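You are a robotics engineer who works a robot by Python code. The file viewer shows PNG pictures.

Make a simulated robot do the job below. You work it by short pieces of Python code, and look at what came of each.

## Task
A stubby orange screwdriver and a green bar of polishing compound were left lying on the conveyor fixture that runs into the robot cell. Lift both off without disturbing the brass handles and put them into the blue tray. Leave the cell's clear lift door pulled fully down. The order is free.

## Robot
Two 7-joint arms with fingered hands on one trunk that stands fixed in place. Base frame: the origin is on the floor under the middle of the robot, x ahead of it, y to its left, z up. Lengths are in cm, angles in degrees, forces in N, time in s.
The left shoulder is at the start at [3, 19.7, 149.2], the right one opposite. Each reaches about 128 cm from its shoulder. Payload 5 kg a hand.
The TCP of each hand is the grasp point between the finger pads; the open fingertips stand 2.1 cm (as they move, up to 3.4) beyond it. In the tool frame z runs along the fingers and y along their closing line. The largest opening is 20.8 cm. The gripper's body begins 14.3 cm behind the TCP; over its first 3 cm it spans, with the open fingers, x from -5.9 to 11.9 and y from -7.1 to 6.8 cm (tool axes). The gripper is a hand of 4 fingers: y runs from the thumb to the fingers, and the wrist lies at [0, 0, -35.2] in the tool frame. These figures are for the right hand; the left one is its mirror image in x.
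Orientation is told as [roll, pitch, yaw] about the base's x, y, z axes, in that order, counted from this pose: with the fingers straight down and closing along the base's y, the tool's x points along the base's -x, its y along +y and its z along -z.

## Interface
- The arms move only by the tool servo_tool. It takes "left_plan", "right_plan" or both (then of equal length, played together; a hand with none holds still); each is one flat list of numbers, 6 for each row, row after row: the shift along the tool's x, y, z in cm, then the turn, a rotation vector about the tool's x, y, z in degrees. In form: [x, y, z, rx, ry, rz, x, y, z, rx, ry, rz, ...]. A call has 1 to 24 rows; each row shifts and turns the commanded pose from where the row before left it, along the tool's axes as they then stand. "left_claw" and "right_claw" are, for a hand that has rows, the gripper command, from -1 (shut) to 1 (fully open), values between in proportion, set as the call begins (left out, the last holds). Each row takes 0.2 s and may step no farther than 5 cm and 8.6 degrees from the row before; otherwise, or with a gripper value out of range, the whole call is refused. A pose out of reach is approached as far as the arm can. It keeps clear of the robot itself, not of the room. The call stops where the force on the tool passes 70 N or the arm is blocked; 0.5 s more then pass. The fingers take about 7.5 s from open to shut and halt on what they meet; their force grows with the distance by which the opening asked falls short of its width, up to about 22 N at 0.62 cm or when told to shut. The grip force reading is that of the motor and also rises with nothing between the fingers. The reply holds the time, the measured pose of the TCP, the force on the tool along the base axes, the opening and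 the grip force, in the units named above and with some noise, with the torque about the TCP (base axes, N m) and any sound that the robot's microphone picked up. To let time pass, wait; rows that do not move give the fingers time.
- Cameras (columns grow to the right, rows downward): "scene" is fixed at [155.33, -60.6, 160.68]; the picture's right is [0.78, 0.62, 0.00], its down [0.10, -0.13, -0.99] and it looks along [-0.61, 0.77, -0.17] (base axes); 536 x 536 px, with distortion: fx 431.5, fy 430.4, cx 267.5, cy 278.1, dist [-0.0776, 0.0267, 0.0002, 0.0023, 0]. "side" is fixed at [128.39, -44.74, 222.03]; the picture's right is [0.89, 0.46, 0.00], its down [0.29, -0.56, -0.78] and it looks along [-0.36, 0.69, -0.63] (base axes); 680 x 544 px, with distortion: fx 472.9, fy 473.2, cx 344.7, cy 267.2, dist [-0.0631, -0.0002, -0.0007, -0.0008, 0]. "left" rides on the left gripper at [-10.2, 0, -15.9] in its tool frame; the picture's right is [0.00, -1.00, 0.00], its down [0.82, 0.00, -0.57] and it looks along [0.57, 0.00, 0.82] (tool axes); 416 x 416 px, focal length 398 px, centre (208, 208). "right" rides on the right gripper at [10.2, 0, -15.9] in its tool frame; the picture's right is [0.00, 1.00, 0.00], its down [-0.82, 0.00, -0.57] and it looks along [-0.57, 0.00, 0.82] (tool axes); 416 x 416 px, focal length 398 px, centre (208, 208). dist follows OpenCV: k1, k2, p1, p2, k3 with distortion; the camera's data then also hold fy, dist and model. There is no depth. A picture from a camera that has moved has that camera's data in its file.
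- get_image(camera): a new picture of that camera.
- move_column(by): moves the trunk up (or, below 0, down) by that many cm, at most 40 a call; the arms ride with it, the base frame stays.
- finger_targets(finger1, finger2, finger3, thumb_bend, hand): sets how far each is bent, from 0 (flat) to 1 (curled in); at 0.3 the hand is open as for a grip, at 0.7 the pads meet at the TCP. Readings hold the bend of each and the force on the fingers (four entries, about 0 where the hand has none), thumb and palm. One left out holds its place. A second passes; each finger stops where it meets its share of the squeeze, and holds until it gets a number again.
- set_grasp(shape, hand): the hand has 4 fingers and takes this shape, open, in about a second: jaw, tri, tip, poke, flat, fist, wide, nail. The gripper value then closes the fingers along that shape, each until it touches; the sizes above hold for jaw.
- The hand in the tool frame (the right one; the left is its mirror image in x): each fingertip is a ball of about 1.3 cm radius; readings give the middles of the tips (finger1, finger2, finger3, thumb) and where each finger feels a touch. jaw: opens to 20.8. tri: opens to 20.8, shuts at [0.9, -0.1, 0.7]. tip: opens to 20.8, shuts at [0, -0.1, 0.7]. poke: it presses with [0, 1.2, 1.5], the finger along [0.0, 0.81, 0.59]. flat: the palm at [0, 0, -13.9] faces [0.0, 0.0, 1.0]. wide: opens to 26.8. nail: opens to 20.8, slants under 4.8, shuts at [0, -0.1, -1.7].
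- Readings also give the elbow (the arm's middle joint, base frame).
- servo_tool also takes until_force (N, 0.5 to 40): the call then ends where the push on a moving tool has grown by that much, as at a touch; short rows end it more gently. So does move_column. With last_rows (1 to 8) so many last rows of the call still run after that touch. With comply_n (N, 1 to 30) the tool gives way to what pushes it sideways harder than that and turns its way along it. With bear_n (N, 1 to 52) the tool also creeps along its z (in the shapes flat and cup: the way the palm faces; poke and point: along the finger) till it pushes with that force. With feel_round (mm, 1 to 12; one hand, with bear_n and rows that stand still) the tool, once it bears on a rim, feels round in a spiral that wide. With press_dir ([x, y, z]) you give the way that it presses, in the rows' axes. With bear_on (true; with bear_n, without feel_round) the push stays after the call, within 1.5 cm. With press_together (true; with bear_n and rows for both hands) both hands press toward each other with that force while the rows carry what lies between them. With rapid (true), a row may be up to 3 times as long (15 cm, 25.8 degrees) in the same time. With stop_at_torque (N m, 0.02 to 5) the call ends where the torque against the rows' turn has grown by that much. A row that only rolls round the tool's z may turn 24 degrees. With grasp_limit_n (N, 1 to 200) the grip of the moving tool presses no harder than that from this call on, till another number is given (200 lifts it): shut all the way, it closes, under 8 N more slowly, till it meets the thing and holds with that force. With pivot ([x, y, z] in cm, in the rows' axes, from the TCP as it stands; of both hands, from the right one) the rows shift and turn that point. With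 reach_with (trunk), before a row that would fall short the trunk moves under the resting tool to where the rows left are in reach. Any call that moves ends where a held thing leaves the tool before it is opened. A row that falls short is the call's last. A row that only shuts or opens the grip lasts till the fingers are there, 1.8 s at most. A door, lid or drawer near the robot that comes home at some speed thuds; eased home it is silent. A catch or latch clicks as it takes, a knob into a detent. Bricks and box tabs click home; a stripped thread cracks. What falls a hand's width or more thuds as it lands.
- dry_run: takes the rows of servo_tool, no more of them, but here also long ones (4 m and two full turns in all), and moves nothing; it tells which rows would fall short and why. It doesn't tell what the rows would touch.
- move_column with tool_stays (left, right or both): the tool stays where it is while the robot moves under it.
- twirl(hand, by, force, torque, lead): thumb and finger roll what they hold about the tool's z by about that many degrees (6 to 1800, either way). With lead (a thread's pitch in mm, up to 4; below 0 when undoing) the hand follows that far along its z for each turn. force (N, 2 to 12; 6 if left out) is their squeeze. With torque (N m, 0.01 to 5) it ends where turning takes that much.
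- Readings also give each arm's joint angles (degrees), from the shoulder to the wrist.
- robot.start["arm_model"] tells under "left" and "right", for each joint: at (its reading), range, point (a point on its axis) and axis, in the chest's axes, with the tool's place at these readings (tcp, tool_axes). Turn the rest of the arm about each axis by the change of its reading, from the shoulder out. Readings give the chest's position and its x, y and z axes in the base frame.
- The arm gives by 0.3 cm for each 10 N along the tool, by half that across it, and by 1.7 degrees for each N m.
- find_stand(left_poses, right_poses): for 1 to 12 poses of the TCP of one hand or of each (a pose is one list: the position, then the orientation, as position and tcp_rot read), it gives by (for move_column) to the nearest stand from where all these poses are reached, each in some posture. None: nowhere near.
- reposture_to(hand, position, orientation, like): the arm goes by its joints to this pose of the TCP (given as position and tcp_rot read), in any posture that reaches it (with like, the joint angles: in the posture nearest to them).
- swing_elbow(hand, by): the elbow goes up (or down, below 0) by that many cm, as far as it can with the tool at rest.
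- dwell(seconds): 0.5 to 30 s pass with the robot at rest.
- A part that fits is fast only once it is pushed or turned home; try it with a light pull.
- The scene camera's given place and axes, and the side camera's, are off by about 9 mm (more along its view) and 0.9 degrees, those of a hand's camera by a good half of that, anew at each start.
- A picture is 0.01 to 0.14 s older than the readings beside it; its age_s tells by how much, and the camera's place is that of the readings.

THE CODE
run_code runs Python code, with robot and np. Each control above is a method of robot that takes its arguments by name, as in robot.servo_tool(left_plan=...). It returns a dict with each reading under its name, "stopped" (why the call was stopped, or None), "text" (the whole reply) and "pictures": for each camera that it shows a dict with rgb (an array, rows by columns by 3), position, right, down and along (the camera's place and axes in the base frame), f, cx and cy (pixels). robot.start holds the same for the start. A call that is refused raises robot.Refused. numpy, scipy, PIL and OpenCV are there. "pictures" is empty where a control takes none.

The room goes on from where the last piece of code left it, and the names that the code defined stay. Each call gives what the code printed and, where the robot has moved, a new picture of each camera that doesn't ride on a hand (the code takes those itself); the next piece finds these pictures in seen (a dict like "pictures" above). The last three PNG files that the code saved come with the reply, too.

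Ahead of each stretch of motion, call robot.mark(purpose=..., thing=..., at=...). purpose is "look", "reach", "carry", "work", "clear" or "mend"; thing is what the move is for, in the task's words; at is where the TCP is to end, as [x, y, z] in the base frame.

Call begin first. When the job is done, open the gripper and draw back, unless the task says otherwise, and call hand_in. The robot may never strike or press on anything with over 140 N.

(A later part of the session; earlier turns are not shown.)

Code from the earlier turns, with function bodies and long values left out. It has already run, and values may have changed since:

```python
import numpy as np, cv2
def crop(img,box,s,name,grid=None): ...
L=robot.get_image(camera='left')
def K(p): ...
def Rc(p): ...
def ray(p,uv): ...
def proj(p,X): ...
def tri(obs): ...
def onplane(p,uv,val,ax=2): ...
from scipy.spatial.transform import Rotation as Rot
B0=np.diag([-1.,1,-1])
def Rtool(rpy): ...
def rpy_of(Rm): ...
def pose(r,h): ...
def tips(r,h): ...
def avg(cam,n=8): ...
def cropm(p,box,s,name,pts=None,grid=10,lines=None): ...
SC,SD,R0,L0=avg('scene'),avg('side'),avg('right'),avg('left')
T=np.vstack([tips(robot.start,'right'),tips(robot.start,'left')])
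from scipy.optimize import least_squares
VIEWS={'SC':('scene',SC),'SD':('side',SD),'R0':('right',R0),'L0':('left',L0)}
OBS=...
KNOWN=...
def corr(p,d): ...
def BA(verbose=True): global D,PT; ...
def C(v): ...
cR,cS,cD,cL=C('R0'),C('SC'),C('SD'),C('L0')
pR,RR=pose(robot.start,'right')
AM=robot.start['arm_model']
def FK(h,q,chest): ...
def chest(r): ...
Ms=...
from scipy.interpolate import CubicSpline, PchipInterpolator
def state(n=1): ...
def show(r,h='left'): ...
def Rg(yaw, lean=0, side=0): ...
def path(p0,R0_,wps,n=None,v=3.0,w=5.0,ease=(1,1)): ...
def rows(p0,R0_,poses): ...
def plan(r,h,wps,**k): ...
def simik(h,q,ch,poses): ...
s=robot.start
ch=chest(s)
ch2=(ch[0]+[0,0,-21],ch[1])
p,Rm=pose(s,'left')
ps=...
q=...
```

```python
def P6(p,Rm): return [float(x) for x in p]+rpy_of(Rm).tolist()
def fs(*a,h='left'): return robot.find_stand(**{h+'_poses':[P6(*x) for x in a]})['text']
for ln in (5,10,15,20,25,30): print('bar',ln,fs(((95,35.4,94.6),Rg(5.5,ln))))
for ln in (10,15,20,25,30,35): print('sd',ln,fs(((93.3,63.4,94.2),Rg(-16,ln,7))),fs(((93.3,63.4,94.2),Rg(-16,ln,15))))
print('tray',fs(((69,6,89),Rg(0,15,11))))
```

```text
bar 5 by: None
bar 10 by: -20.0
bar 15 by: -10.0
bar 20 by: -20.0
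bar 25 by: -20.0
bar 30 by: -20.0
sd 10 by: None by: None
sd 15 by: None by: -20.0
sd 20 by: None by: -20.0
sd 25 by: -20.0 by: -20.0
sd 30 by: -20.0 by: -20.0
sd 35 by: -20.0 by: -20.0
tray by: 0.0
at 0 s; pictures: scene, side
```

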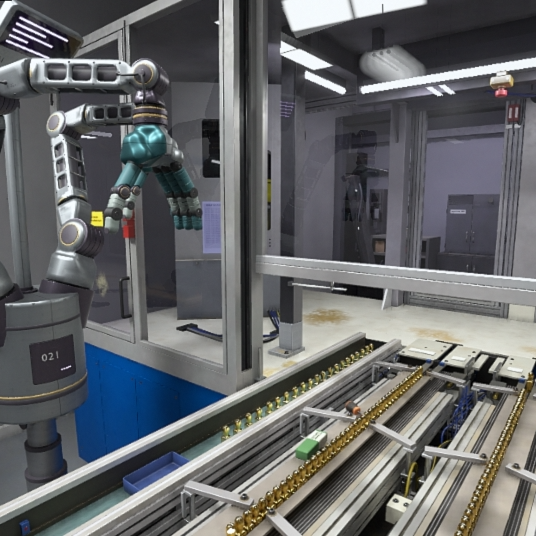

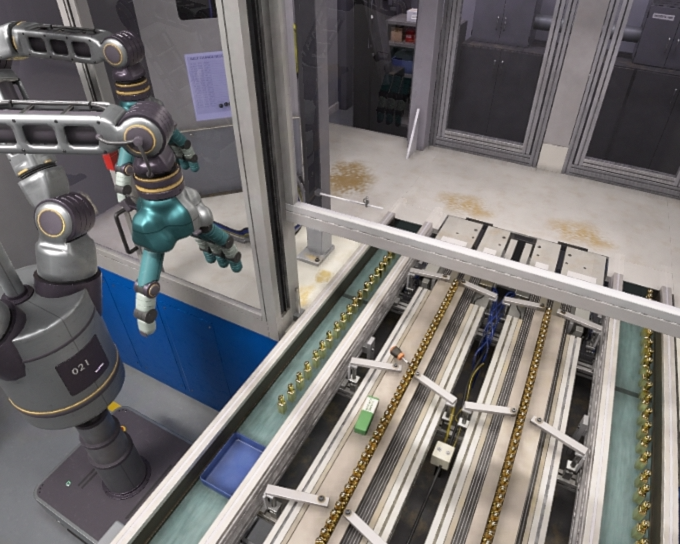

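```python
def swivel(pts):
    S,E,W=pts[1],pts[3],pts[5]; n=(W-S)/np.linalg.norm(W-S); up=np.array([0,0,1.])-n*n[2]; up/=np.linalg.norm(up); lf=np.cross(up,n)
    return np.degrees(np.arctan2((E-S)@lf,(E-S)@up))
def iksw(h,q0,ch,p,Rm,sw):
    def f(q):
        t,Rt,pts,ax=FK(h,q,ch); return np.r_[t-p,50*Rot.from_matrix(Rm@Rt.T).as_rotvec(),.5*(swivel(pts)-sw)]
    r=least_squares(f,np.array(q0,float)); return r.x,r.cost
ch2=(ch[0]+[0,0,-20],ch[1])
def postdist(pts):
    X=np.vstack([np.linspace(pts[1],pts[3],20),np.linspace(pts[3],pts[4],6),np.linspace(pts[4],pts[5],20)])
    return np.hypot(np.maximum(X[:,0]-49.8,0),np.maximum(52.6-X[:,1],0)).min()
for sw in (-20,-35):
    pg=np.array([89,34.5,114.]);Rgp=Rg(5.5,15)
    q1,c=iksw('left',[16,43,0,69,0,58,90],ch2,pg,Rgp,sw); print('sw',sw,q1,c)
    for a in np.linspace(0,1,9):
        t,Rt,pts,ax=FK('left',np.array(s['left_joint angles'])*(1-a)+q1*a,ch2); print('   ',t,rpy_of(Rt).round(0),pts[3],round(postdist(pts),1))
    ps=path(pg,Rgp,[((95,35.4,94.6),Rg(5.5,15)),((90,30,108),Rg(5,15)),((69,6,105),Rg(0,15,11)),((69,6,89),Rg(0,15,11)),((72,10,105),Rg(0,15,11)),((92,50,104),Rg(-16,22,7)),((93.3,63.4,94.2),Rg(-16,22,7))],n=20)
    for (q,e,w_,err),pp in zip(simik('left',q1,ch2,ps),ps):
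        pts=FK('left',q,ch2)[2]; print(pp[0],q.round(0),e,w_,round(swivel(pts)),round(postdist(pts),1))
pr,Rr=pose(s,'right')
ps=path(pr+[0,0,-20],Rr,[((58,-36,136),Rg(-35))],n=6)
for x in simik('right',s['right_joint angles'],ch2,ps): print(x)
```

```text
sw -20 [-22.6   50.69 -53.84  69.63  26.18  55.1   70.25] 1.9728403993581606e-20
    [ 25.74  36.86 138.72] [ 0. -0. -0.] [-17.29  26.   172.35] 15.8
    [ 33.98  37.11 137.62] [-9. -2.  0.] [-10.43  31.68 173.8 ] 9.8
    [ 42.39  37.47 135.52] [-16.  -3.   2.] [ -2.52  35.55 174.25] 5.5
    [ 50.79  37.84 132.29] [-20.  -3.   5.] [  5.95  37.39 173.79] 3.0
    [ 58.95  38.16 128.13] [-21.  -3.   8.] [ 14.47  37.14 172.47] 3.8
    [ 66.74  38.31 123.57] [-19.  -4.  10.] [ 22.55  34.86 170.37] 7.4
    [ 74.23  38.1  119.28] [-14.  -6.  11.] [ 29.71  30.78 167.53] 13.1
    [ 81.6   37.08 115.94] [ -8. -10.  10.] [ 35.59  25.19 164.  ] 20.5
    [ 89.   34.5 114. ] [ -0. -15.   6.] [ 39.91  18.52 159.83] 29.1
[ 90.43  34.78 109.56] [-20.  54. -52.  68.  28.  53.  70.] [ 41.93  18.83 157.23] [ 81.36  33.9  143.58] -21 29.6
[ 92.65  35.15 102.5 ] [-15.  60. -49.  65.  30.  50.  69.] [ 44.93  19.49 152.51] [ 83.58  34.28 136.51] -21 30.2
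[94.54 35.38 96.2 ] [-12.  65. -47.  60.  32.  48.  69.] [ 47.26  20.2  147.67] [ 85.47  34.5  130.22] -22 30.5
[94.6  34.97 96.35] [-12.  65. -48.  60.  31.  48.  69.] [ 47.23  19.96 147.76] [ 85.52  34.1  130.37] -22 30.8
[ 91.    31.1  107.18] [-22.  56. -51.  69.  28.  51.  71.] [ 42.45  16.82 156.35] [ 81.92  30.28 141.2 ] -21 32.4
[ 85.47  24.9  107.85] [-32.  52. -54.  83.  27.  44.  73.] [ 38.04  12.14 161.1 ] [ 76.4   23.4  141.85] -20 32.9
[ 77.19  15.44 107.19] [-49.  52. -58.  98.  24.  37.  79.] [ 31.35   4.02 164.61] [ 68.15  11.62 141.01] -22 32.9
[ 70.45   7.67 105.99] [-62.  55. -61. 107.  23.  34.  86.] [ 25.35  -3.27 164.94] [ 61.35   1.67 139.48] -27 32.9
[ 69.     6.   102.38] [-62.  58. -59. 109.  25.  31.  87.] [ 25.52  -5.31 163.43] [ 59.88  -0.5  135.77] -27 32.9
[69.    6.   90.18] [-54.  65. -49. 109.  29.  19.  86.] [ 31.79  -6.33 157.42] [ 59.88  -0.5  123.57] -25 32.9
[69.68  6.87 94.72] [-56.  62. -53. 108.  28.  23.  85.] [ 30.07  -5.47 159.81] [ 60.56   0.37 128.11] -26 32.9
[ 71.88   9.83 104.96] [-59.  56. -60. 105.  23.  33.  84.] [ 27.16  -2.67 164.13] [ 62.77   3.34 138.36] -27 32.9
[ 75.33  15.01 104.97] [-52.  54. -59. 103.  22.  32.  78.] [ 30.39   1.57 164.19] [ 65.62   9.12 138.31] -24 32.9
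[ 80.45  23.36 104.85] [-39.  49. -53.  98.  21.  29.  67.] [ 34.58   9.79 163.95] [ 69.36  19.07 138.01] -18 32.9
[ 85.89  33.32 104.64] [-23.  47. -45.  89.  21.  30.  53.] [ 38.12  19.6  161.9 ] [ 73.35  31.04 137.47] -11 28.2
[ 90.26  43.36 104.32] [ -7.  48. -37.  76.  23.  36.  41.] [ 40.58  27.92 157.88] [ 76.73  42.71 136.83] -8 19.7
[ 92.28  51.98 103.59] [  3.  51. -34.  65.  24.  42.  35.] [ 42.1   33.35 153.43] [ 78.5   51.79 136.  ] -8 14.1
[93.   57.77 99.7 ] [ 10.  56. -32.  56.  26.  44.  32.] [ 43.44  36.98 148.38] [ 79.21  57.59 132.11] -8 10.9
[93.26 61.54 96.03] [ 15.  60. -31.  50.  27.  45.  30.] [ 44.14  39.47 143.97] [ 79.48  61.35 128.44] -9 8.6
[93.3 63.4 94.2] [ 18.  62. -30.  46.  27.  46.  29.] [ 44.33  40.7  141.57] [ 79.51  63.21 126.61] -9 7.5
sw -35 [-27.42  57.92 -69.22  69.63  42.93  60.14  61.6 ] 7.292114393311513e-22
    [ 25.74  36.86 138.72] [ 0. -0. -0.] [-17.29  26.   172.35] 15.8
    [ 33.8   36.41 137.03] [-12.  -1.   1.] [ -9.81  32.2  173.83] 8.7
    [ 42.11  36.33 134.39] [-21.  -1.   3.] [ -1.13  36.19 174.17] 3.6
    [ 50.4   36.58 130.52] [-26.  -0.   7.] [  8.1   37.74 173.45] 0.7
    [ 58.4   37.09 125.72] [-27.   1.  10.] [ 17.22  36.78 171.79] 2.1
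    [ 66.    37.74 120.75] [-24.  -0.  13.] [ 25.6   33.48 169.26] 6.6
    [ 73.43  38.16 116.62] [-18.  -3.  14.] [ 32.69  28.18 165.95] 13.4
    [ 81.03  37.52 114.24] [-10.  -8.  12.] [ 38.08  21.32 161.91] 22.0
    [ 89.   34.5 114. ] [  0. -15.   6.] [ 41.47  13.46 157.17] 31.8
[ 90.43  34.78 109.56] [-25.  61. -67.  68.  45.  58.  61.] [ 43.3   13.93 154.58] [ 81.36  33.9  143.58] -35 32.3
[ 92.65  35.15 102.5 ] [-20.  66. -64.  65.  47.  55.  61.] [ 45.98  14.91 149.94] [ 83.58  34.28 136.51] -36 32.9
[94.54 35.38 96.2 ] [-16.  71. -62.  60.  49.  53.  61.] [ 48.05  15.99 145.24] [ 85.47  34.5  130.22] -37 32.9
[94.6  34.97 96.35] [-16.  71. -62.  60.  49.  53.  62.] [ 48.    15.74 145.32] [ 85.52  34.1  130.37] -37 32.9
[ 91.    31.1  107.18] [-26.  63. -66.  69.  45.  56.  62.] [ 43.53  11.85 153.64] [ 81.92  30.28 141.2 ] -36 32.9
[ 85.47  24.9  107.85] [-38.  60. -68.  83.  45.  50.  62.] [ 38.88   6.1  158.01] [ 76.4   23.4  141.85] -34 32.9
[ 77.19  15.44 107.19] [-54.  61. -71.  98.  44.  43.  65.] [ 31.18  -2.73 160.92] [ 68.15  11.62 141.01] -36 32.9
[ 70.45   7.67 105.99] [-67.  65. -72. 107.  43.  40.  71.] [ 24.08  -9.84 160.62] [ 61.35   1.67 139.48] -40 32.9
[ 69.     6.   102.38] [-67.  67. -69. 109.  45.  37.  71.] [ 23.8  -11.54 159.12] [ 59.88  -0.49 135.77] -40 32.9
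[69.    6.   90.18] [-59.  72. -58. 109.  52.  25.  67.] [ 29.59 -11.58 154.05] [ 59.88  -0.49 123.57] -36 32.9
[69.68  6.87 94.72] [-61.  70. -62. 108.  49.  30.  68.] [ 28.09 -11.16 156.06] [ 60.56   0.37 128.11] -38 32.9
[ 71.88   9.83 104.96] [-64.  65. -71. 105.  43.  39.  69.] [ 26.03  -9.14 159.89] [ 62.77   3.34 138.36] -40 32.9
[ 75.33  15.01 104.97] [-57.  62. -70. 103.  43.  37.  63.] [ 29.83  -4.97 160.42] [ 65.62   9.12 138.31] -37 32.9
[ 80.45  23.36 104.85] [-45.  57. -66.  98.  43.  35.  51.] [ 34.9    3.25 161.04] [ 69.36  19.07 138.  ] -31 32.9
[ 85.89  33.32 104.64] [-30.  54. -60.  89.  43.  36.  38.] [ 39.39  13.23 159.79] [ 73.35  31.04 137.47] -25 30.6
[ 90.26  43.36 104.32] [-15.  54. -54.  76.  44.  41.  28.] [ 42.58  22.05 156.21] [ 76.73  42.71 136.83] -23 23.2
[ 92.28  51.98 103.59] [ -4.  56. -52.  65.  45.  47.  25.] [ 44.39  28.29 151.89] [ 78.5   51.79 136.  ] -23 18.0
[93.   57.77 99.7 ] [  4.  61. -50.  56.  46.  49.  23.] [ 45.66  32.63 146.94] [ 79.21  57.59 132.11] -25 14.8
[93.26 61.54 96.03] [  9.  64. -49.  50.  47.  50.  22.] [ 46.18  35.69 142.64] [ 79.48  61.35 128.44] -26 12.3
[93.3 63.4 94.2] [ 12.  67. -48.  46.  48.  51.  22.] [ 46.24  37.26 140.31] [ 79.51  63.21 126.61] -26 11.0
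(array([-36.8 ,  30.13, -10.31,  75.5 , -12.57,  84.44, -57.26]), array([ 25.53, -18.12, 171.57]), array([ 64.52,   3.07, 171.41]), np.float64(6.181649253407257e-06))
(array([-34.68,  24.4 , -12.72,  81.59, -13.29,  82.74, -55.82]), array([ 22.85, -22.13, 172.86]), array([ 63.34,  -4.03, 171.38]), np.float64(1.3936285669814938e-05))
(array([-30.96,  17.19, -16.61,  87.68, -14.65,  81.41, -54.7 ]), array([ 19.05, -27.16, 173.84]), array([ 61.56, -14.69, 171.33]), np.float64(2.104075805582123e-05))
(array([-26.48,  11.78, -20.82,  90.45, -15.97,  81.05, -54.89]), array([ 15.86, -30.98, 174.07]), array([ 59.79, -25.35, 171.27]), np.float64(2.092487584301105e-05))
(array([-23.02,   9.34, -23.81,  90.51, -16.49,  81.12, -55.82]), array([ 14.32, -32.85, 173.98]), array([ 58.6 , -32.45, 171.24]), np.float64(1.3805276243737452e-05))
(array([-21.14,   8.53, -25.36,  90.02, -16.56,  81.21, -56.53]), array([ 13.78, -33.59, 173.89]), array([ 58.01, -36.  , 171.22]), np.float64(6.884717422978567e-06))
at 0 s; pictures: none, as the robot has not moved
```

```python
robot.mark(purpose='reach',thing='green bar of polishing compound',at=[95,35.4,94.6])
r=robot.move_column(by=-20); show(r)
r=robot.servo_tool(left_plan=plan(r,'left',[((70,31,130),Rg(3,8))],n=17),right_plan=plan(r,'right',[((55,-36,136),Rg(-35))],n=17))
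show(r);show(r,'right')
print(swivel(FK('left',r['left_joint angles'],chest(r))[2]),swivel(FK('right',r['right_joint angles'],chest(r))[2]))
L1=avg('left'); VIEWS['L1']=('left',L1); r1=r
cropm(L1,(0,0,416,416),2.5,'a.png',grid=20)
```

```text
t 3.1 stopped: None
   left_position [26.05, 37.04, 138.46]
   left_tcp_rot [-0.1, 0.0, 0.0]
   left_wrist_force [-1.1, -0.9, 1.0]
   left_torque [-0.03, -0.03, -0.01]
   left_grip_width 20.77
   left_gripper_force 0.1
   left_shape jaw
   left_bend [0.3, 0.3, 0.3, 0.3]
   left_finger forces [0.0, 0.0, 0.0, 0.0, 0.0, 0.1]
   left_fingertips [[-3.68, 11.78, 0.87], [0.01, 11.76, 0.88], [3.72, 11.71, 0.77], [0.01, -12.02, 0.58]]
   left_joint angles [21.9, -32.3, 10.1, 120.6, -14.1, 86.7, 77.1]
   left_elbow [-16.88, 26.01, 172.42]
   chest [0.26, 0.1, 129.07]
t 7.6 stopped: None
   left_position [69.97, 30.99, 130.18]
   left_tcp_rot [0.2, -7.9, 3.0]
   left_wrist_force [0.2, -0.2, -0.2]
   left_torque [0.0, -0.08, -0.02]
   left_grip_width 20.77
   left_gripper_force 0.1
   left_shape jaw
   left_bend [0.3, 0.3, 0.3, 0.3]
   left_finger forces [0.0, 0.0, 0.1, 0.1, 0.1, 0.0]
   left_fingertips [[-3.68, 11.78, 0.87], [0.01, 11.76, 0.88], [3.72, 11.71, 0.77], [0.01, -12.02, 0.58]]
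   left_joint angles [15.3, 17.7, 22.4, 87.8, -29.5, 71.7, 105.8]
   left_elbow [20.9, 38.03, 169.49]
   chest [0.42, 0.01, 129.0]
t 7.6 stopped: None
   right_position [55.06, -36.25, 135.98]
   right_tcp_rot [-0.1, -0.1, -34.8]
   right_wrist_force [-0.1, -0.4, -0.7]
   right_torque [0.0, -0.05, -0.01]
   right_grip_width 20.78
   right_gripper_force 0.1
   right_shape jaw
   right_bend [0.3, 0.3, 0.3, 0.3]
   right_finger forces [0.1, 0.1, 0.0, 0.0, 0.0, 0.0]
   right_fingertips [[3.72, 11.53, 0.91], [0.0, 11.57, 0.93], [-3.74, 11.62, 0.94], [0.02, -11.9, 0.56]]
   right_joint angles [-20.0, 3.7, -22.3, 94.7, -19.0, 81.3, -54.8]
   right_elbow [10.23, -35.16, 174.21]
   chest [0.42, 0.01, 129.0]
31.030786028995305 -24.04906854913948
at 8 s; pictures: scene, side, a.png
```

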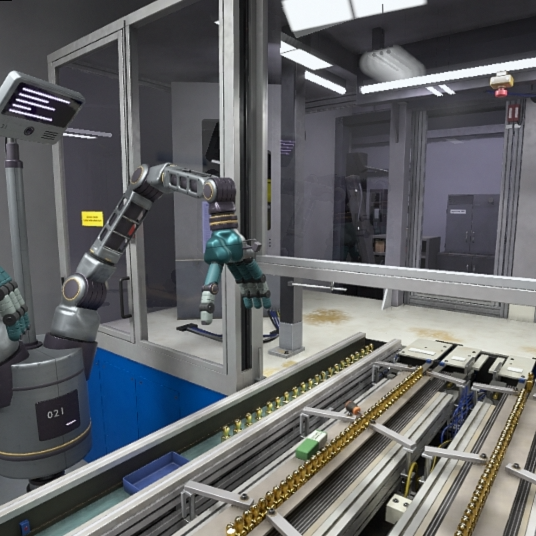

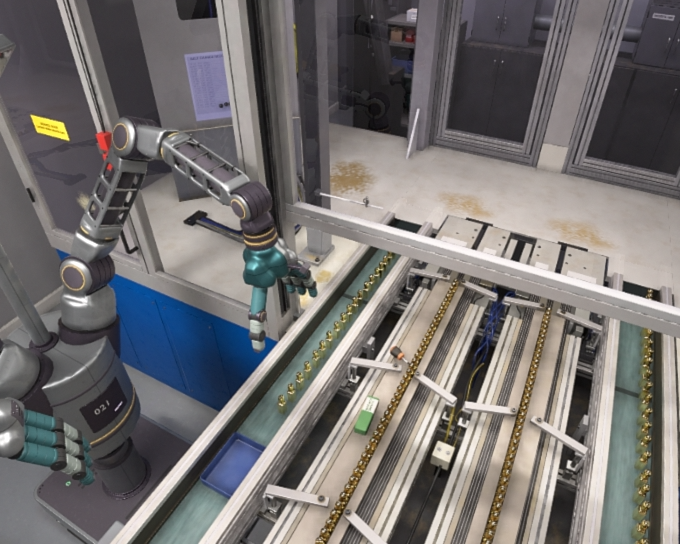

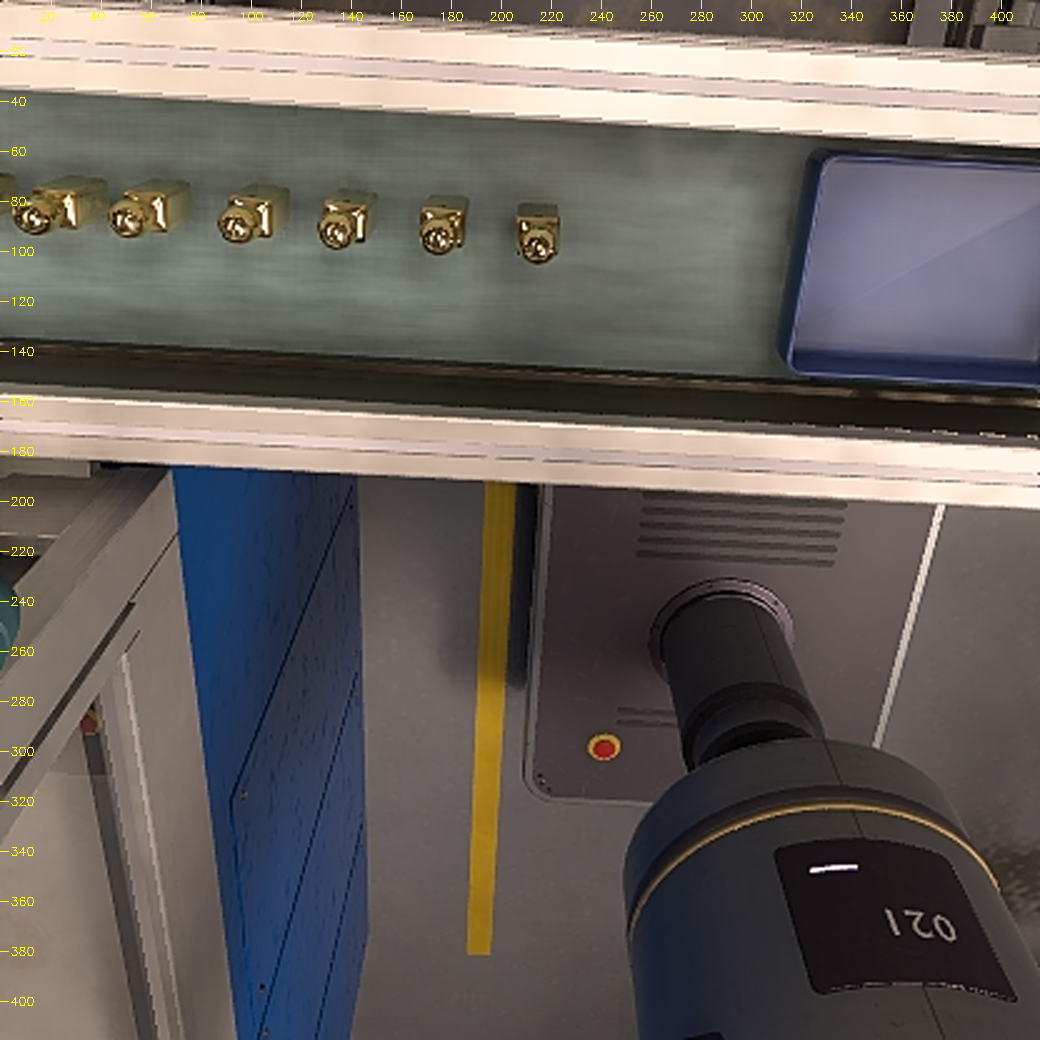

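```python
ch2=chest(r)
pg=np.array([93.5,35.2,110.]);Rgp=Rg(5.5,15)
t,_,_,_=FK('left',r['left_joint angles'],ch2); off=np.array(r['left_position'])-t; print(off)
q1,c=iksw('left',[16,43,0,69,0,58,90],ch2,pg-off,Rgp,-35); print(q1,c)
for a in np.linspace(0,1,11):
    t,Rt,pts,ax=FK('left',np.array(r['left_joint angles'])*(1-a)+q1*a,ch2); print('   ',t,rpy_of(Rt).round(0),pts[3],pts[5],round(postdist(pts),1))
```

```text
[ 0.3   0.24 -0.29]
[-21.01  61.86 -65.01  60.92  42.52  60.63  64.47] 1.206914808881163e-23
    [ 69.67  30.75 130.47] [ 0. -8.  3.] [ 21.26  37.72 169.77] [ 64.79  30.32 165.35] 14.9
    [ 70.84  30.46 125.64] [-4. -4.  5.] [ 24.78  37.33 168.18] [ 68.29  32.98 160.68] 15.3
    [ 72.15  30.3  121.22] [-8. -1.  6.] [ 28.15  36.44 166.52] [ 71.26  35.16 156.1 ] 15.5
    [ 73.64  30.41 117.24] [-10.   2.   8.] [ 31.32  35.08 164.82] [ 73.72  36.89 151.86] 15.9
    [ 75.38  30.85 113.76] [-12.   3.  10.] [ 34.24  33.28 163.08] [ 75.74  38.21 148.2 ] 16.8
    [ 77.39  31.61 110.87] [-12.   2.  11.] [ 36.87  31.08 161.35] [ 77.44  39.1  145.28] 18.3
    [ 79.74  32.64 108.72] [-11.   1.  12.] [ 39.17  28.52 159.62] [ 78.92  39.52 143.25] 20.4
    [ 82.48  33.76 107.46] [-10.  -2.  12.] [ 41.13  25.65 157.9 ] [ 80.28  39.37 142.16] 23.0
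    [ 85.65  34.75 107.24] [-7. -5. 11.] [ 42.71  22.51 156.21] [ 81.59  38.51 142.02] 25.9
    [ 89.24  35.27 108.18] [ -4. -10.   9.] [ 43.91  19.14 154.54] [ 82.88  36.8  142.78] 29.1
    [ 93.2   34.96 110.29] [  0. -15.   5.] [ 44.71  15.58 152.88] [ 84.12  34.08 144.31] 32.6
at 8 s; pictures: none, as the robot has not moved
```

```python
pg=np.array([92.5,35.2,115.])
q1,c=iksw('left',q1,ch2,pg-off,Rgp,-35); print(q1,c)
r=robot.reposture_to(hand='left',position=pg.tolist(),orientation=rpy_of(Rgp).tolist(),like=q1.tolist()); show(r)
if r['stopped'] is None:
    r=robot.set_grasp(shape='tip',hand='left'); show(r)
print(swivel(FK('left',r['left_joint angles'],chest(r))[2]))
L2=avg('left'); VIEWS['L2']=('left',L2); r2=r
cropm(L2,(0,0,416,416),2.5,'a.png',grid=20,pts=np.array([PT[k] for k in ('barA','barB','barC','barD','labA','labB','b6')]))
SC2,SD2=avg('scene'),avg('side'); T2=tips(r,'left')
VIEWS['SC2']=('scene',SC2);VIEWS['SD2']=('side',SD2)
cropm(C('SD2'),(320,270,450,450),5,'b.png',T2)
cropm(C('SC2'),(250,300,380,420),7,'c.png',T2)
```

```text
[-22.95  59.11 -67.01  60.66  41.12  64.01  65.15] 5.481535930554962e-28
t 11.7 stopped: None
   left_position [92.65, 35.12, 115.08]
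   left_tcp_rot [-0.2, -14.8, 5.7]
   left_wrist_force [0.0, 1.0, 0.1]
   left_torque [-0.04, -0.04, 0.0]
   left_grip_width 20.77
   left_gripper_force 0.1
   left_shape jaw
   left_bend [0.3, 0.3, 0.3, 0.3]
   left_finger forces [0.0, 0.0, 0.1, 0.1, 0.0, 0.1]
   left_fingertips [[-3.68, 11.78, 0.87], [0.01, 11.76, 0.88], [3.72, 11.71, 0.77], [0.01, -12.02, 0.58]]
   left_joint angles [-22.4, 58.0, -64.8, 60.6, 38.8, 63.3, 66.3]
   left_elbow [43.12, 16.36, 155.84]
   chest [0.49, -0.08, 129.0]
t 12.6 stopped: None
   left_position [92.64, 35.13, 115.11]
   left_tcp_rot [-0.1, -14.9, 5.8]
   left_wrist_force [0.8, 0.3, 0.3]
   left_torque [0.01, 0.04, -0.02]
   left_grip_width 20.78
   left_gripper_force 0.0
   left_shape tip
   left_bend [0.01, 0.3, 0.01, 0.24]
   left_finger forces [0.1, 0.0, 0.0, 0.0, 0.0, 0.0]
   left_fingertips [[-3.67, 16.15, -1.74], [0.01, 11.76, 0.88], [3.68, 16.22, -1.78], [0.01, -12.02, 0.58]]
   left_joint angles [-22.5, 57.9, -64.8, 60.8, 38.7, 63.2, 66.3]
   left_elbow [42.94, 16.06, 155.9]
   chest [0.48, -0.08, 129.0]
-32.6746109294853
at 13 s; pictures: scene, side, a.png, b.png, c.png
```

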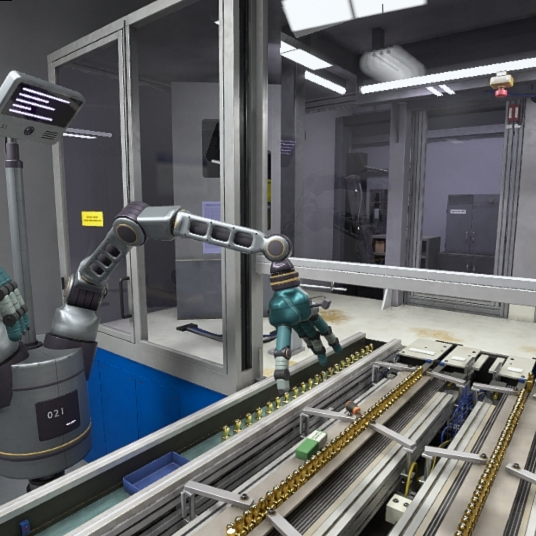

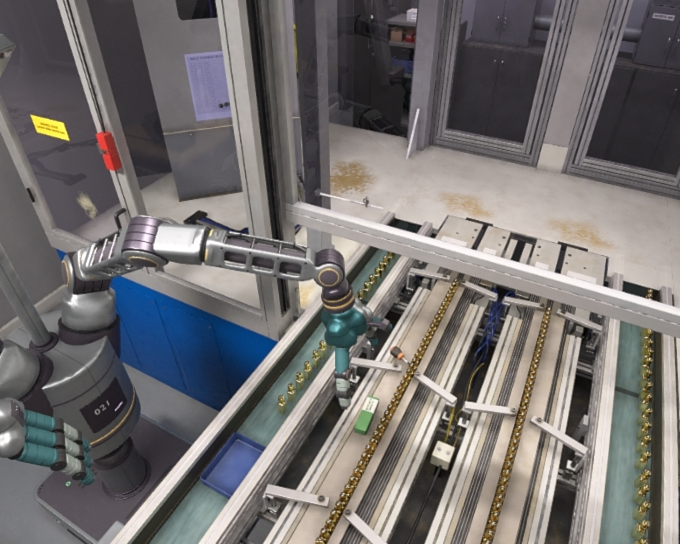

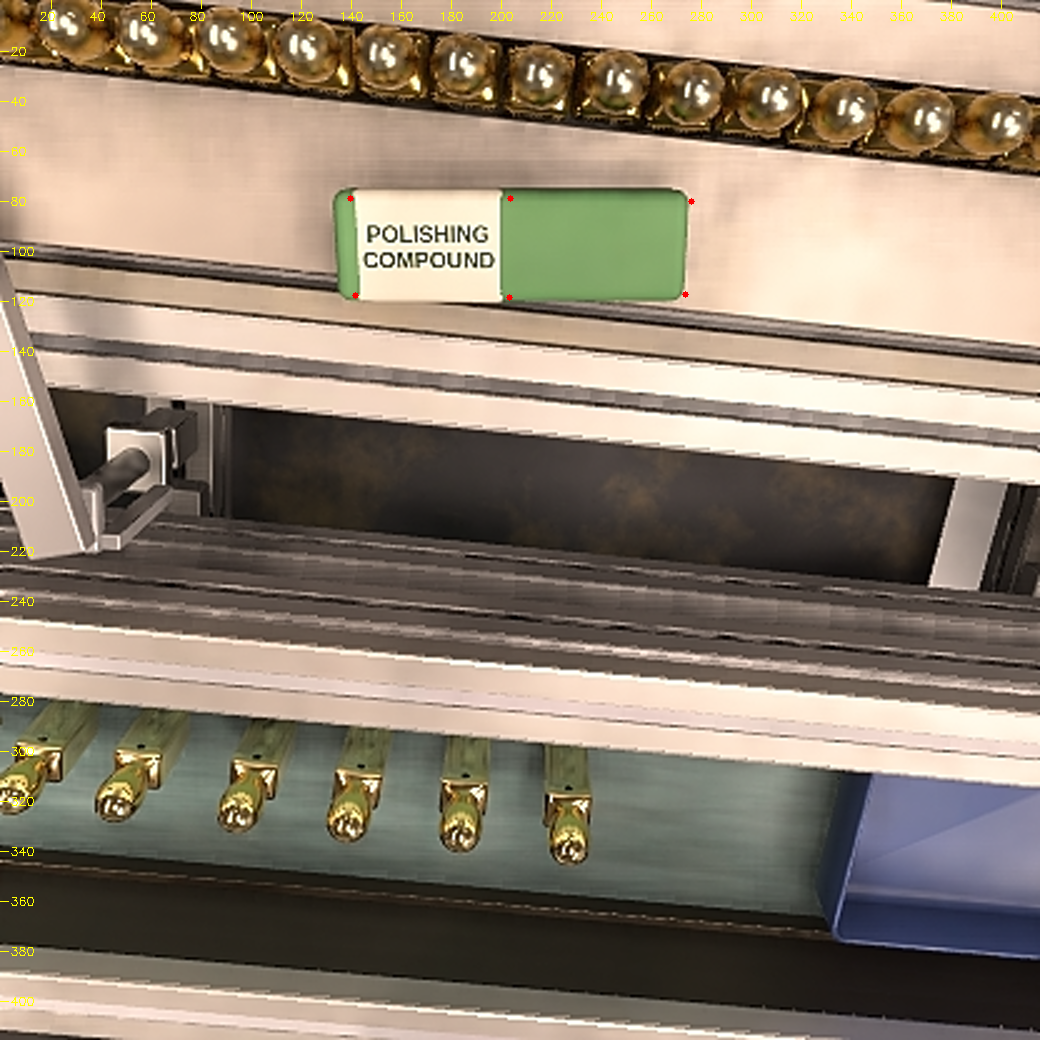

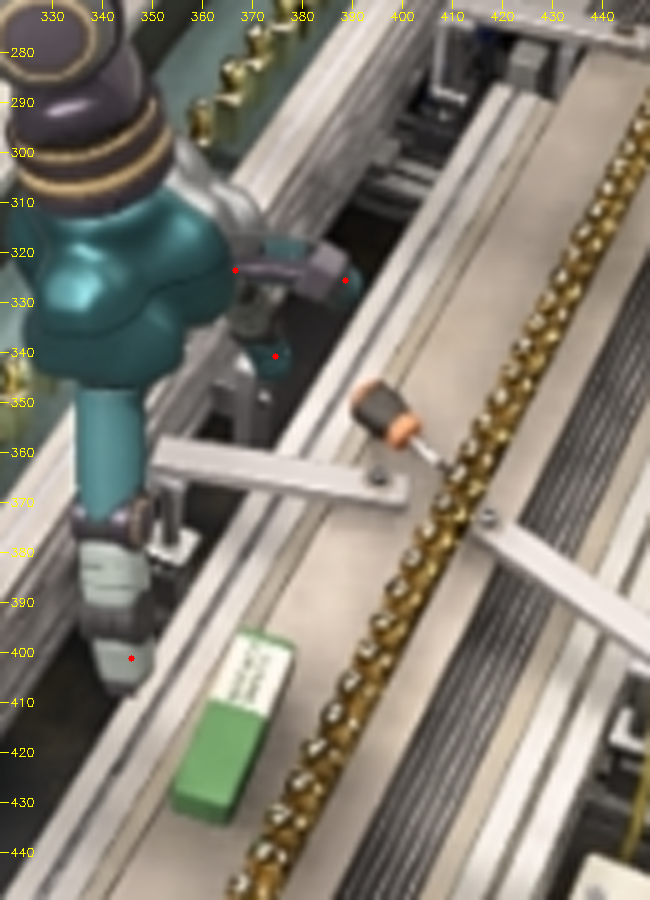

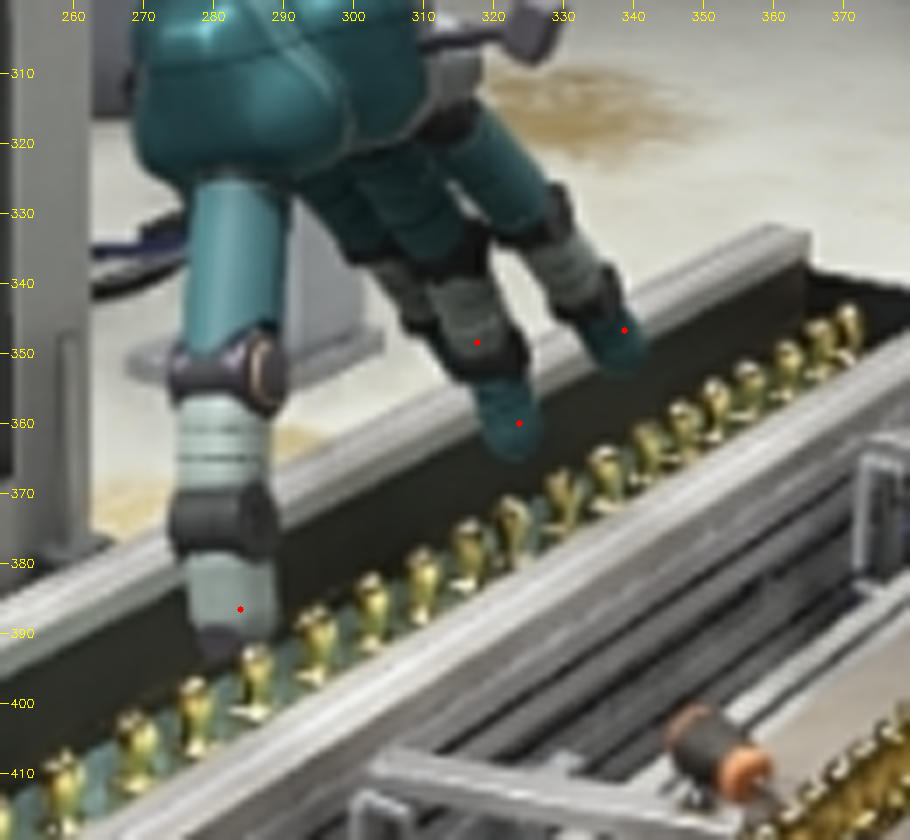

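```python
OBS['labA']['L2']=(200.5,118);OBS['labB']['L2']=(200.5,77)
OBS['barA']['L2']=(273,117.5);OBS['barB']['L2']=(273,77.5);OBS['barC']['L2']=(135,77.5);OBS['barD']['L2']=(135.5,117.5)
OBS['trayA']['L2']=(334.5,374.5);OBS['trayA']['L1']=(316.5,147)
OBS['h1']={'L2':(227,338),'L1':(214.5,98),'R0':(332,5)}
OBS['h2']={'L2':(184,333),'L1':(174.5,94.5),'R0':(361,5)}
OBS['h3']={'L2':(138,329),'L1':(134,92.5),'R0':(392,5)}
OBS['cl3']={'L2':(34,220.5),'SD':(350,362),'SC':(303,408.5)}
OBS['cl4']={'L2':(9,223),'SD':(352,356.7),'SC':(305.5,406)}
KNOWN+=[('SD2',T2[1],(373.6,340.8)),('SD2',T2[3],(344.6,401.3)),('SC2',T2[0],(338,349.3)),('SC2',T2[1],(322.8,360.8)),('SC2',T2[3],(283.2,386.8))]
BA()
c2,c1=C('L2'),C('L1')
zt=np.mean([PT[k][2] for k in ('barA','barB','barC','barD','labA','labB')]);print(zt)
for uv in [(133,97),(274.7,97),(204,74.5),(204,119.7)]: print(onplane(c2,uv,zt-.2))
for uv in [(215,43),(215,30),(215,17)]: print('brass',onplane(c2,uv,94.5))
for uv in [(322,100),(370,63),(370,151.5)]: print('tray',onplane(c1,uv,PT['trayA'][2]))
for uv in [(200,43),(200,10),(200,166),(200,191.5)]: print('rails',onplane(c1,uv,92.3))
cropm(L1,(290,40,416,180),7,'a.png')
```

```text
cost 21.081179490243528 114
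scene [-0.26  0.25 -0.25 -0.18 -0.25  0.02]
side [ 0.66  0.32  0.11 -0.25 -0.12 -0.1 ]
right [-0.02  0.13 -0.54  0.74 -0.24 -0.09]
left [ 0.16 -0.19  0.97 -0.39 -0.1   0.04]
barA [94.21 28.9  94.04] {'SD': (-0.1, -0.1), 'SC': (-0.1, -0.1), 'R0': (-0.1, -0.0), 'L2': (-0.1, -0.1)}
barB [97.73 29.49 94.35] {'SD': (0.4, 0.5), 'SC': (0.8, -0.2), 'R0': (0.5, -0.3), 'L2': (0.3, 0.2)}
barC [96.44 41.92 94.56] {'SD': (0.0, -0.1), 'SC': (0.2, -0.2), 'R0': (-0.7, -0.1), 'L2': (-0.2, 0.0)}
barD [92.85 41.77 94.07] {'SD': (0.1, -0.3), 'SC': (0.0, 0.3), 'R0': (0.1, 0.1), 'L2': (0.1, 0.0)}
labA [93.47 35.7  94.33] {'SD': (0.2, -0.1), 'SC': (-0.3, 0.3), 'R0': (-0.1, 0.3), 'L2': (-0.1, 0.1)}
labB [97.1  36.05 94.65] {'SD': (0.2, -0.0), 'SC': (0.1, 0.0), 'R0': (-0.2, 0.1), 'L2': (-0.1, 0.1)}
b1 [95.81  5.46 93.85] {'SD': (-0.0, 0.1), 'SC': (-0.3, 0.0), 'R0': (0.3, 0.2)}
b2 [103.89   5.4   93.98] {'SD': (-0.2, 0.1), 'SC': (0.2, -0.0), 'R0': (-0.0, -0.0)}
b3 [136.33  57.76  93.94] {'SD': (-0.2, 0.1), 'SC': (0.1, -0.0), 'R0': (0.1, 0.1)}
b4 [144.43  57.64  93.99] {'SD': (-0.1, 0.2), 'SC': (-0.2, 0.2), 'R0': (0.3, 0.3)}
b5 [103.69  57.87  93.69] {'SD': (0.1, -0.0), 'SC': (-0.1, 0.0)}
b6 [95.65 57.58 93.91] {'SD': (-0.2, 0.0), 'SC': (0.2, -0.0)}
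box1 [118.55  41.66  81.67] {'SD': (0.1, -0.0), 'SC': (-0.1, 0.0)}
box2 [121.58  41.51  81.91] {'SD': (-0.1, 0.1), 'SC': (0.1, -0.0), 'R0': (0.1, 0.0)}
post [39.98 99.58 91.44] {'SD': (-0.1, 0.0), 'SC': (0.1, -0.0)}
rod [ 69.68 101.93 125.44] {'SD': (0.2, -0.0), 'SC': (-0.2, 0.0)}
rod0 [ 41.55 101.43 124.88] {'SD': (-0.2, 0.0), 'SC': (0.2, -0.0)}
railT [ 50.3   65.01 141.81] {'SD': (-0.4, 0.1), 'SC': (0.5, -0.1)}
railB [ 50.4   64.7  135.45] {'SD': (-0.2, 0.1), 'SC': (0.2, -0.0)}
stop [ 51.42  65.56 105.1 ] {'SD': (0.1, -0.0), 'SC': (-0.1, 0.0)}
trayA [59.67 13.58 87.68] {'SD': (-0.2, -0.2), 'SC': (-0.1, -0.2), 'L2': (0.4, -0.3), 'L1': (-0.4, 0.1)}
trayB [59.33 -3.35 87.19] {'SD': (-0.1, 0.0), 'SC': (0.1, -0.0)}
trayAf [59.86 13.39 84.09] {'SD': (-0.4, 0.1), 'SC': (0.4, -0.0)}
cl1 [80.53  2.3  93.02] {'SD': (0.5, -0.1), 'SC': (0.1, -0.1), 'R0': (-0.3, -0.3)}
cl2 [81.13 -0.09 93.18] {'SD': (0.2, -0.3), 'SC': (-0.1, 0.2), 'R0': (-0.1, 0.0)}
h1 [66.84 29.77 91.21] {'L2': (0.2, -0.0), 'L1': (-0.0, -0.1), 'R0': (0.3, -0.1)}
h2 [66.93 35.19 91.07] {'L2': (-0.3, -0.1), 'L1': (0.5, 0.2), 'R0': (0.2, 0.1)}
h3 [66.91 40.82 91.08] {'L2': (0.1, 0.1), 'L1': (-0.3, -0.1), 'R0': (-0.3, -0.1)}
cl3 [81.11 51.94 93.47] {'L2': (-0.0, -0.2), 'SD': (0.1, -0.1), 'SC': (-0.7, -0.1)}
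cl4 [80.39 54.74 93.07] {'L2': (-0.0, -0.2), 'SD': (-0.2, -0.3), 'SC': (-0.4, -0.1)}
94.33404988707296
[94.7  42.08 94.13]
[96.07 29.06 94.13]
[97.34 35.76 94.13]
[93.33 35.35 94.13]
brass [100.06  35.06  94.5 ]
brass [101.1   35.18  94.5 ]
brass [102.11  35.29  94.5 ]
tray [66.78 14.01 87.68]
tray [72.23  8.25 87.68]
tray [59.45  5.14 87.68]
rails [73.75 32.08 92.3 ]
rails [77.49 32.27 92.3 ]
rails [57.25 31.26 92.3 ]
rails [53.2  31.06 92.3 ]
at 13 s; pictures: a.png
```

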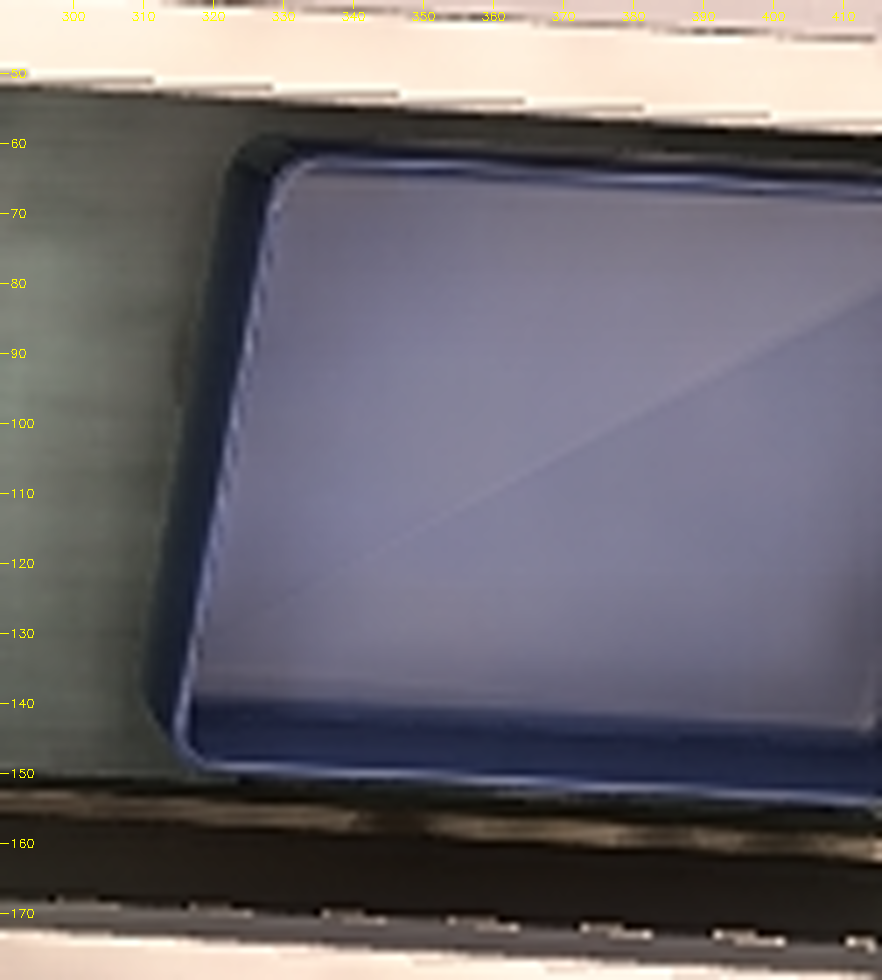

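```python
Rb=Rg(6,15); pb=np.array([94.9,35.62,94.75])
claw=lambda w: float(np.clip(2*w/20.8-1,-1,1))
robot.mark(purpose='reach',thing='green bar of polishing compound',at=pb.tolist())
pl=plan(r,'left',[(pb+[-.3,0,5],Rb),(pb,Rb)],n=12)
print(robot.dry_run(left_plan=pl)['text'])
r=robot.servo_tool(left_plan=pl,left_claw=claw(16)); show(r)
print(tips(r,'left'))
L3=avg('left',4); VIEWS['L3']=('left',L3)
cropm(C('L3'),(0,0,416,416),2,'a.png',grid=20,pts=np.vstack([np.array([PT[k] for k in ('barA','barB','barC','barD','labA','labB')]),tips(r,'left')[[1,3]]]))
def fixed(n=4): return corr(avg('scene',n),D['scene']),corr(avg('side',n),D['side'])
a,b=fixed()
cropm(a,(250,380,380,490),7,'b.png',tips(r,'left'));cropm(b,(310,350,430,470),7,'c.png',tips(r,'left'))
```

```text
every row is in reach
left fingertips at the last pose, as now bent (base frame): [[96.3, 52.1, 97.4], [93.8, 47.4, 93.9], [89.2, 51.4, 95.5], [96.1, 23.8, 94.1]]
t 15.5 stopped: None
   left_position [94.76, 35.69, 94.6]
   left_tcp_rot [0.1, -15.1, 5.7]
   left_wrist_force [-0.5, -0.4, 0.1]
   left_torque [0.0, 0.0, 0.02]
   left_grip_width 16.04
   left_gripper_force 0.0
   left_shape tip
   left_bend [0.0, 0.39, 0.0, 0.39]
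   left_finger forces [0.0, 0.1, 0.0, 0.1, 0.0, 0.0]
   left_fingertips [[-3.71, 16.38, -2.01], [-0.01, 9.32, 0.75], [3.62, 16.47, -1.95], [0.03, -9.48, 0.62]]
   left_joint angles [-14.6, 69.0, -57.0, 61.5, 44.1, 49.3, 62.6]
   left_elbow [48.09, 17.2, 146.29]
   chest [0.5, -0.07, 128.99]
[[96.17 52.29 97.53]
 [94.03 44.99 93.89]
 [89.13 51.68 95.57]
 [95.84 26.27 93.98]]
at 16 s; pictures: scene, side, a.png, b.png, c.png
```

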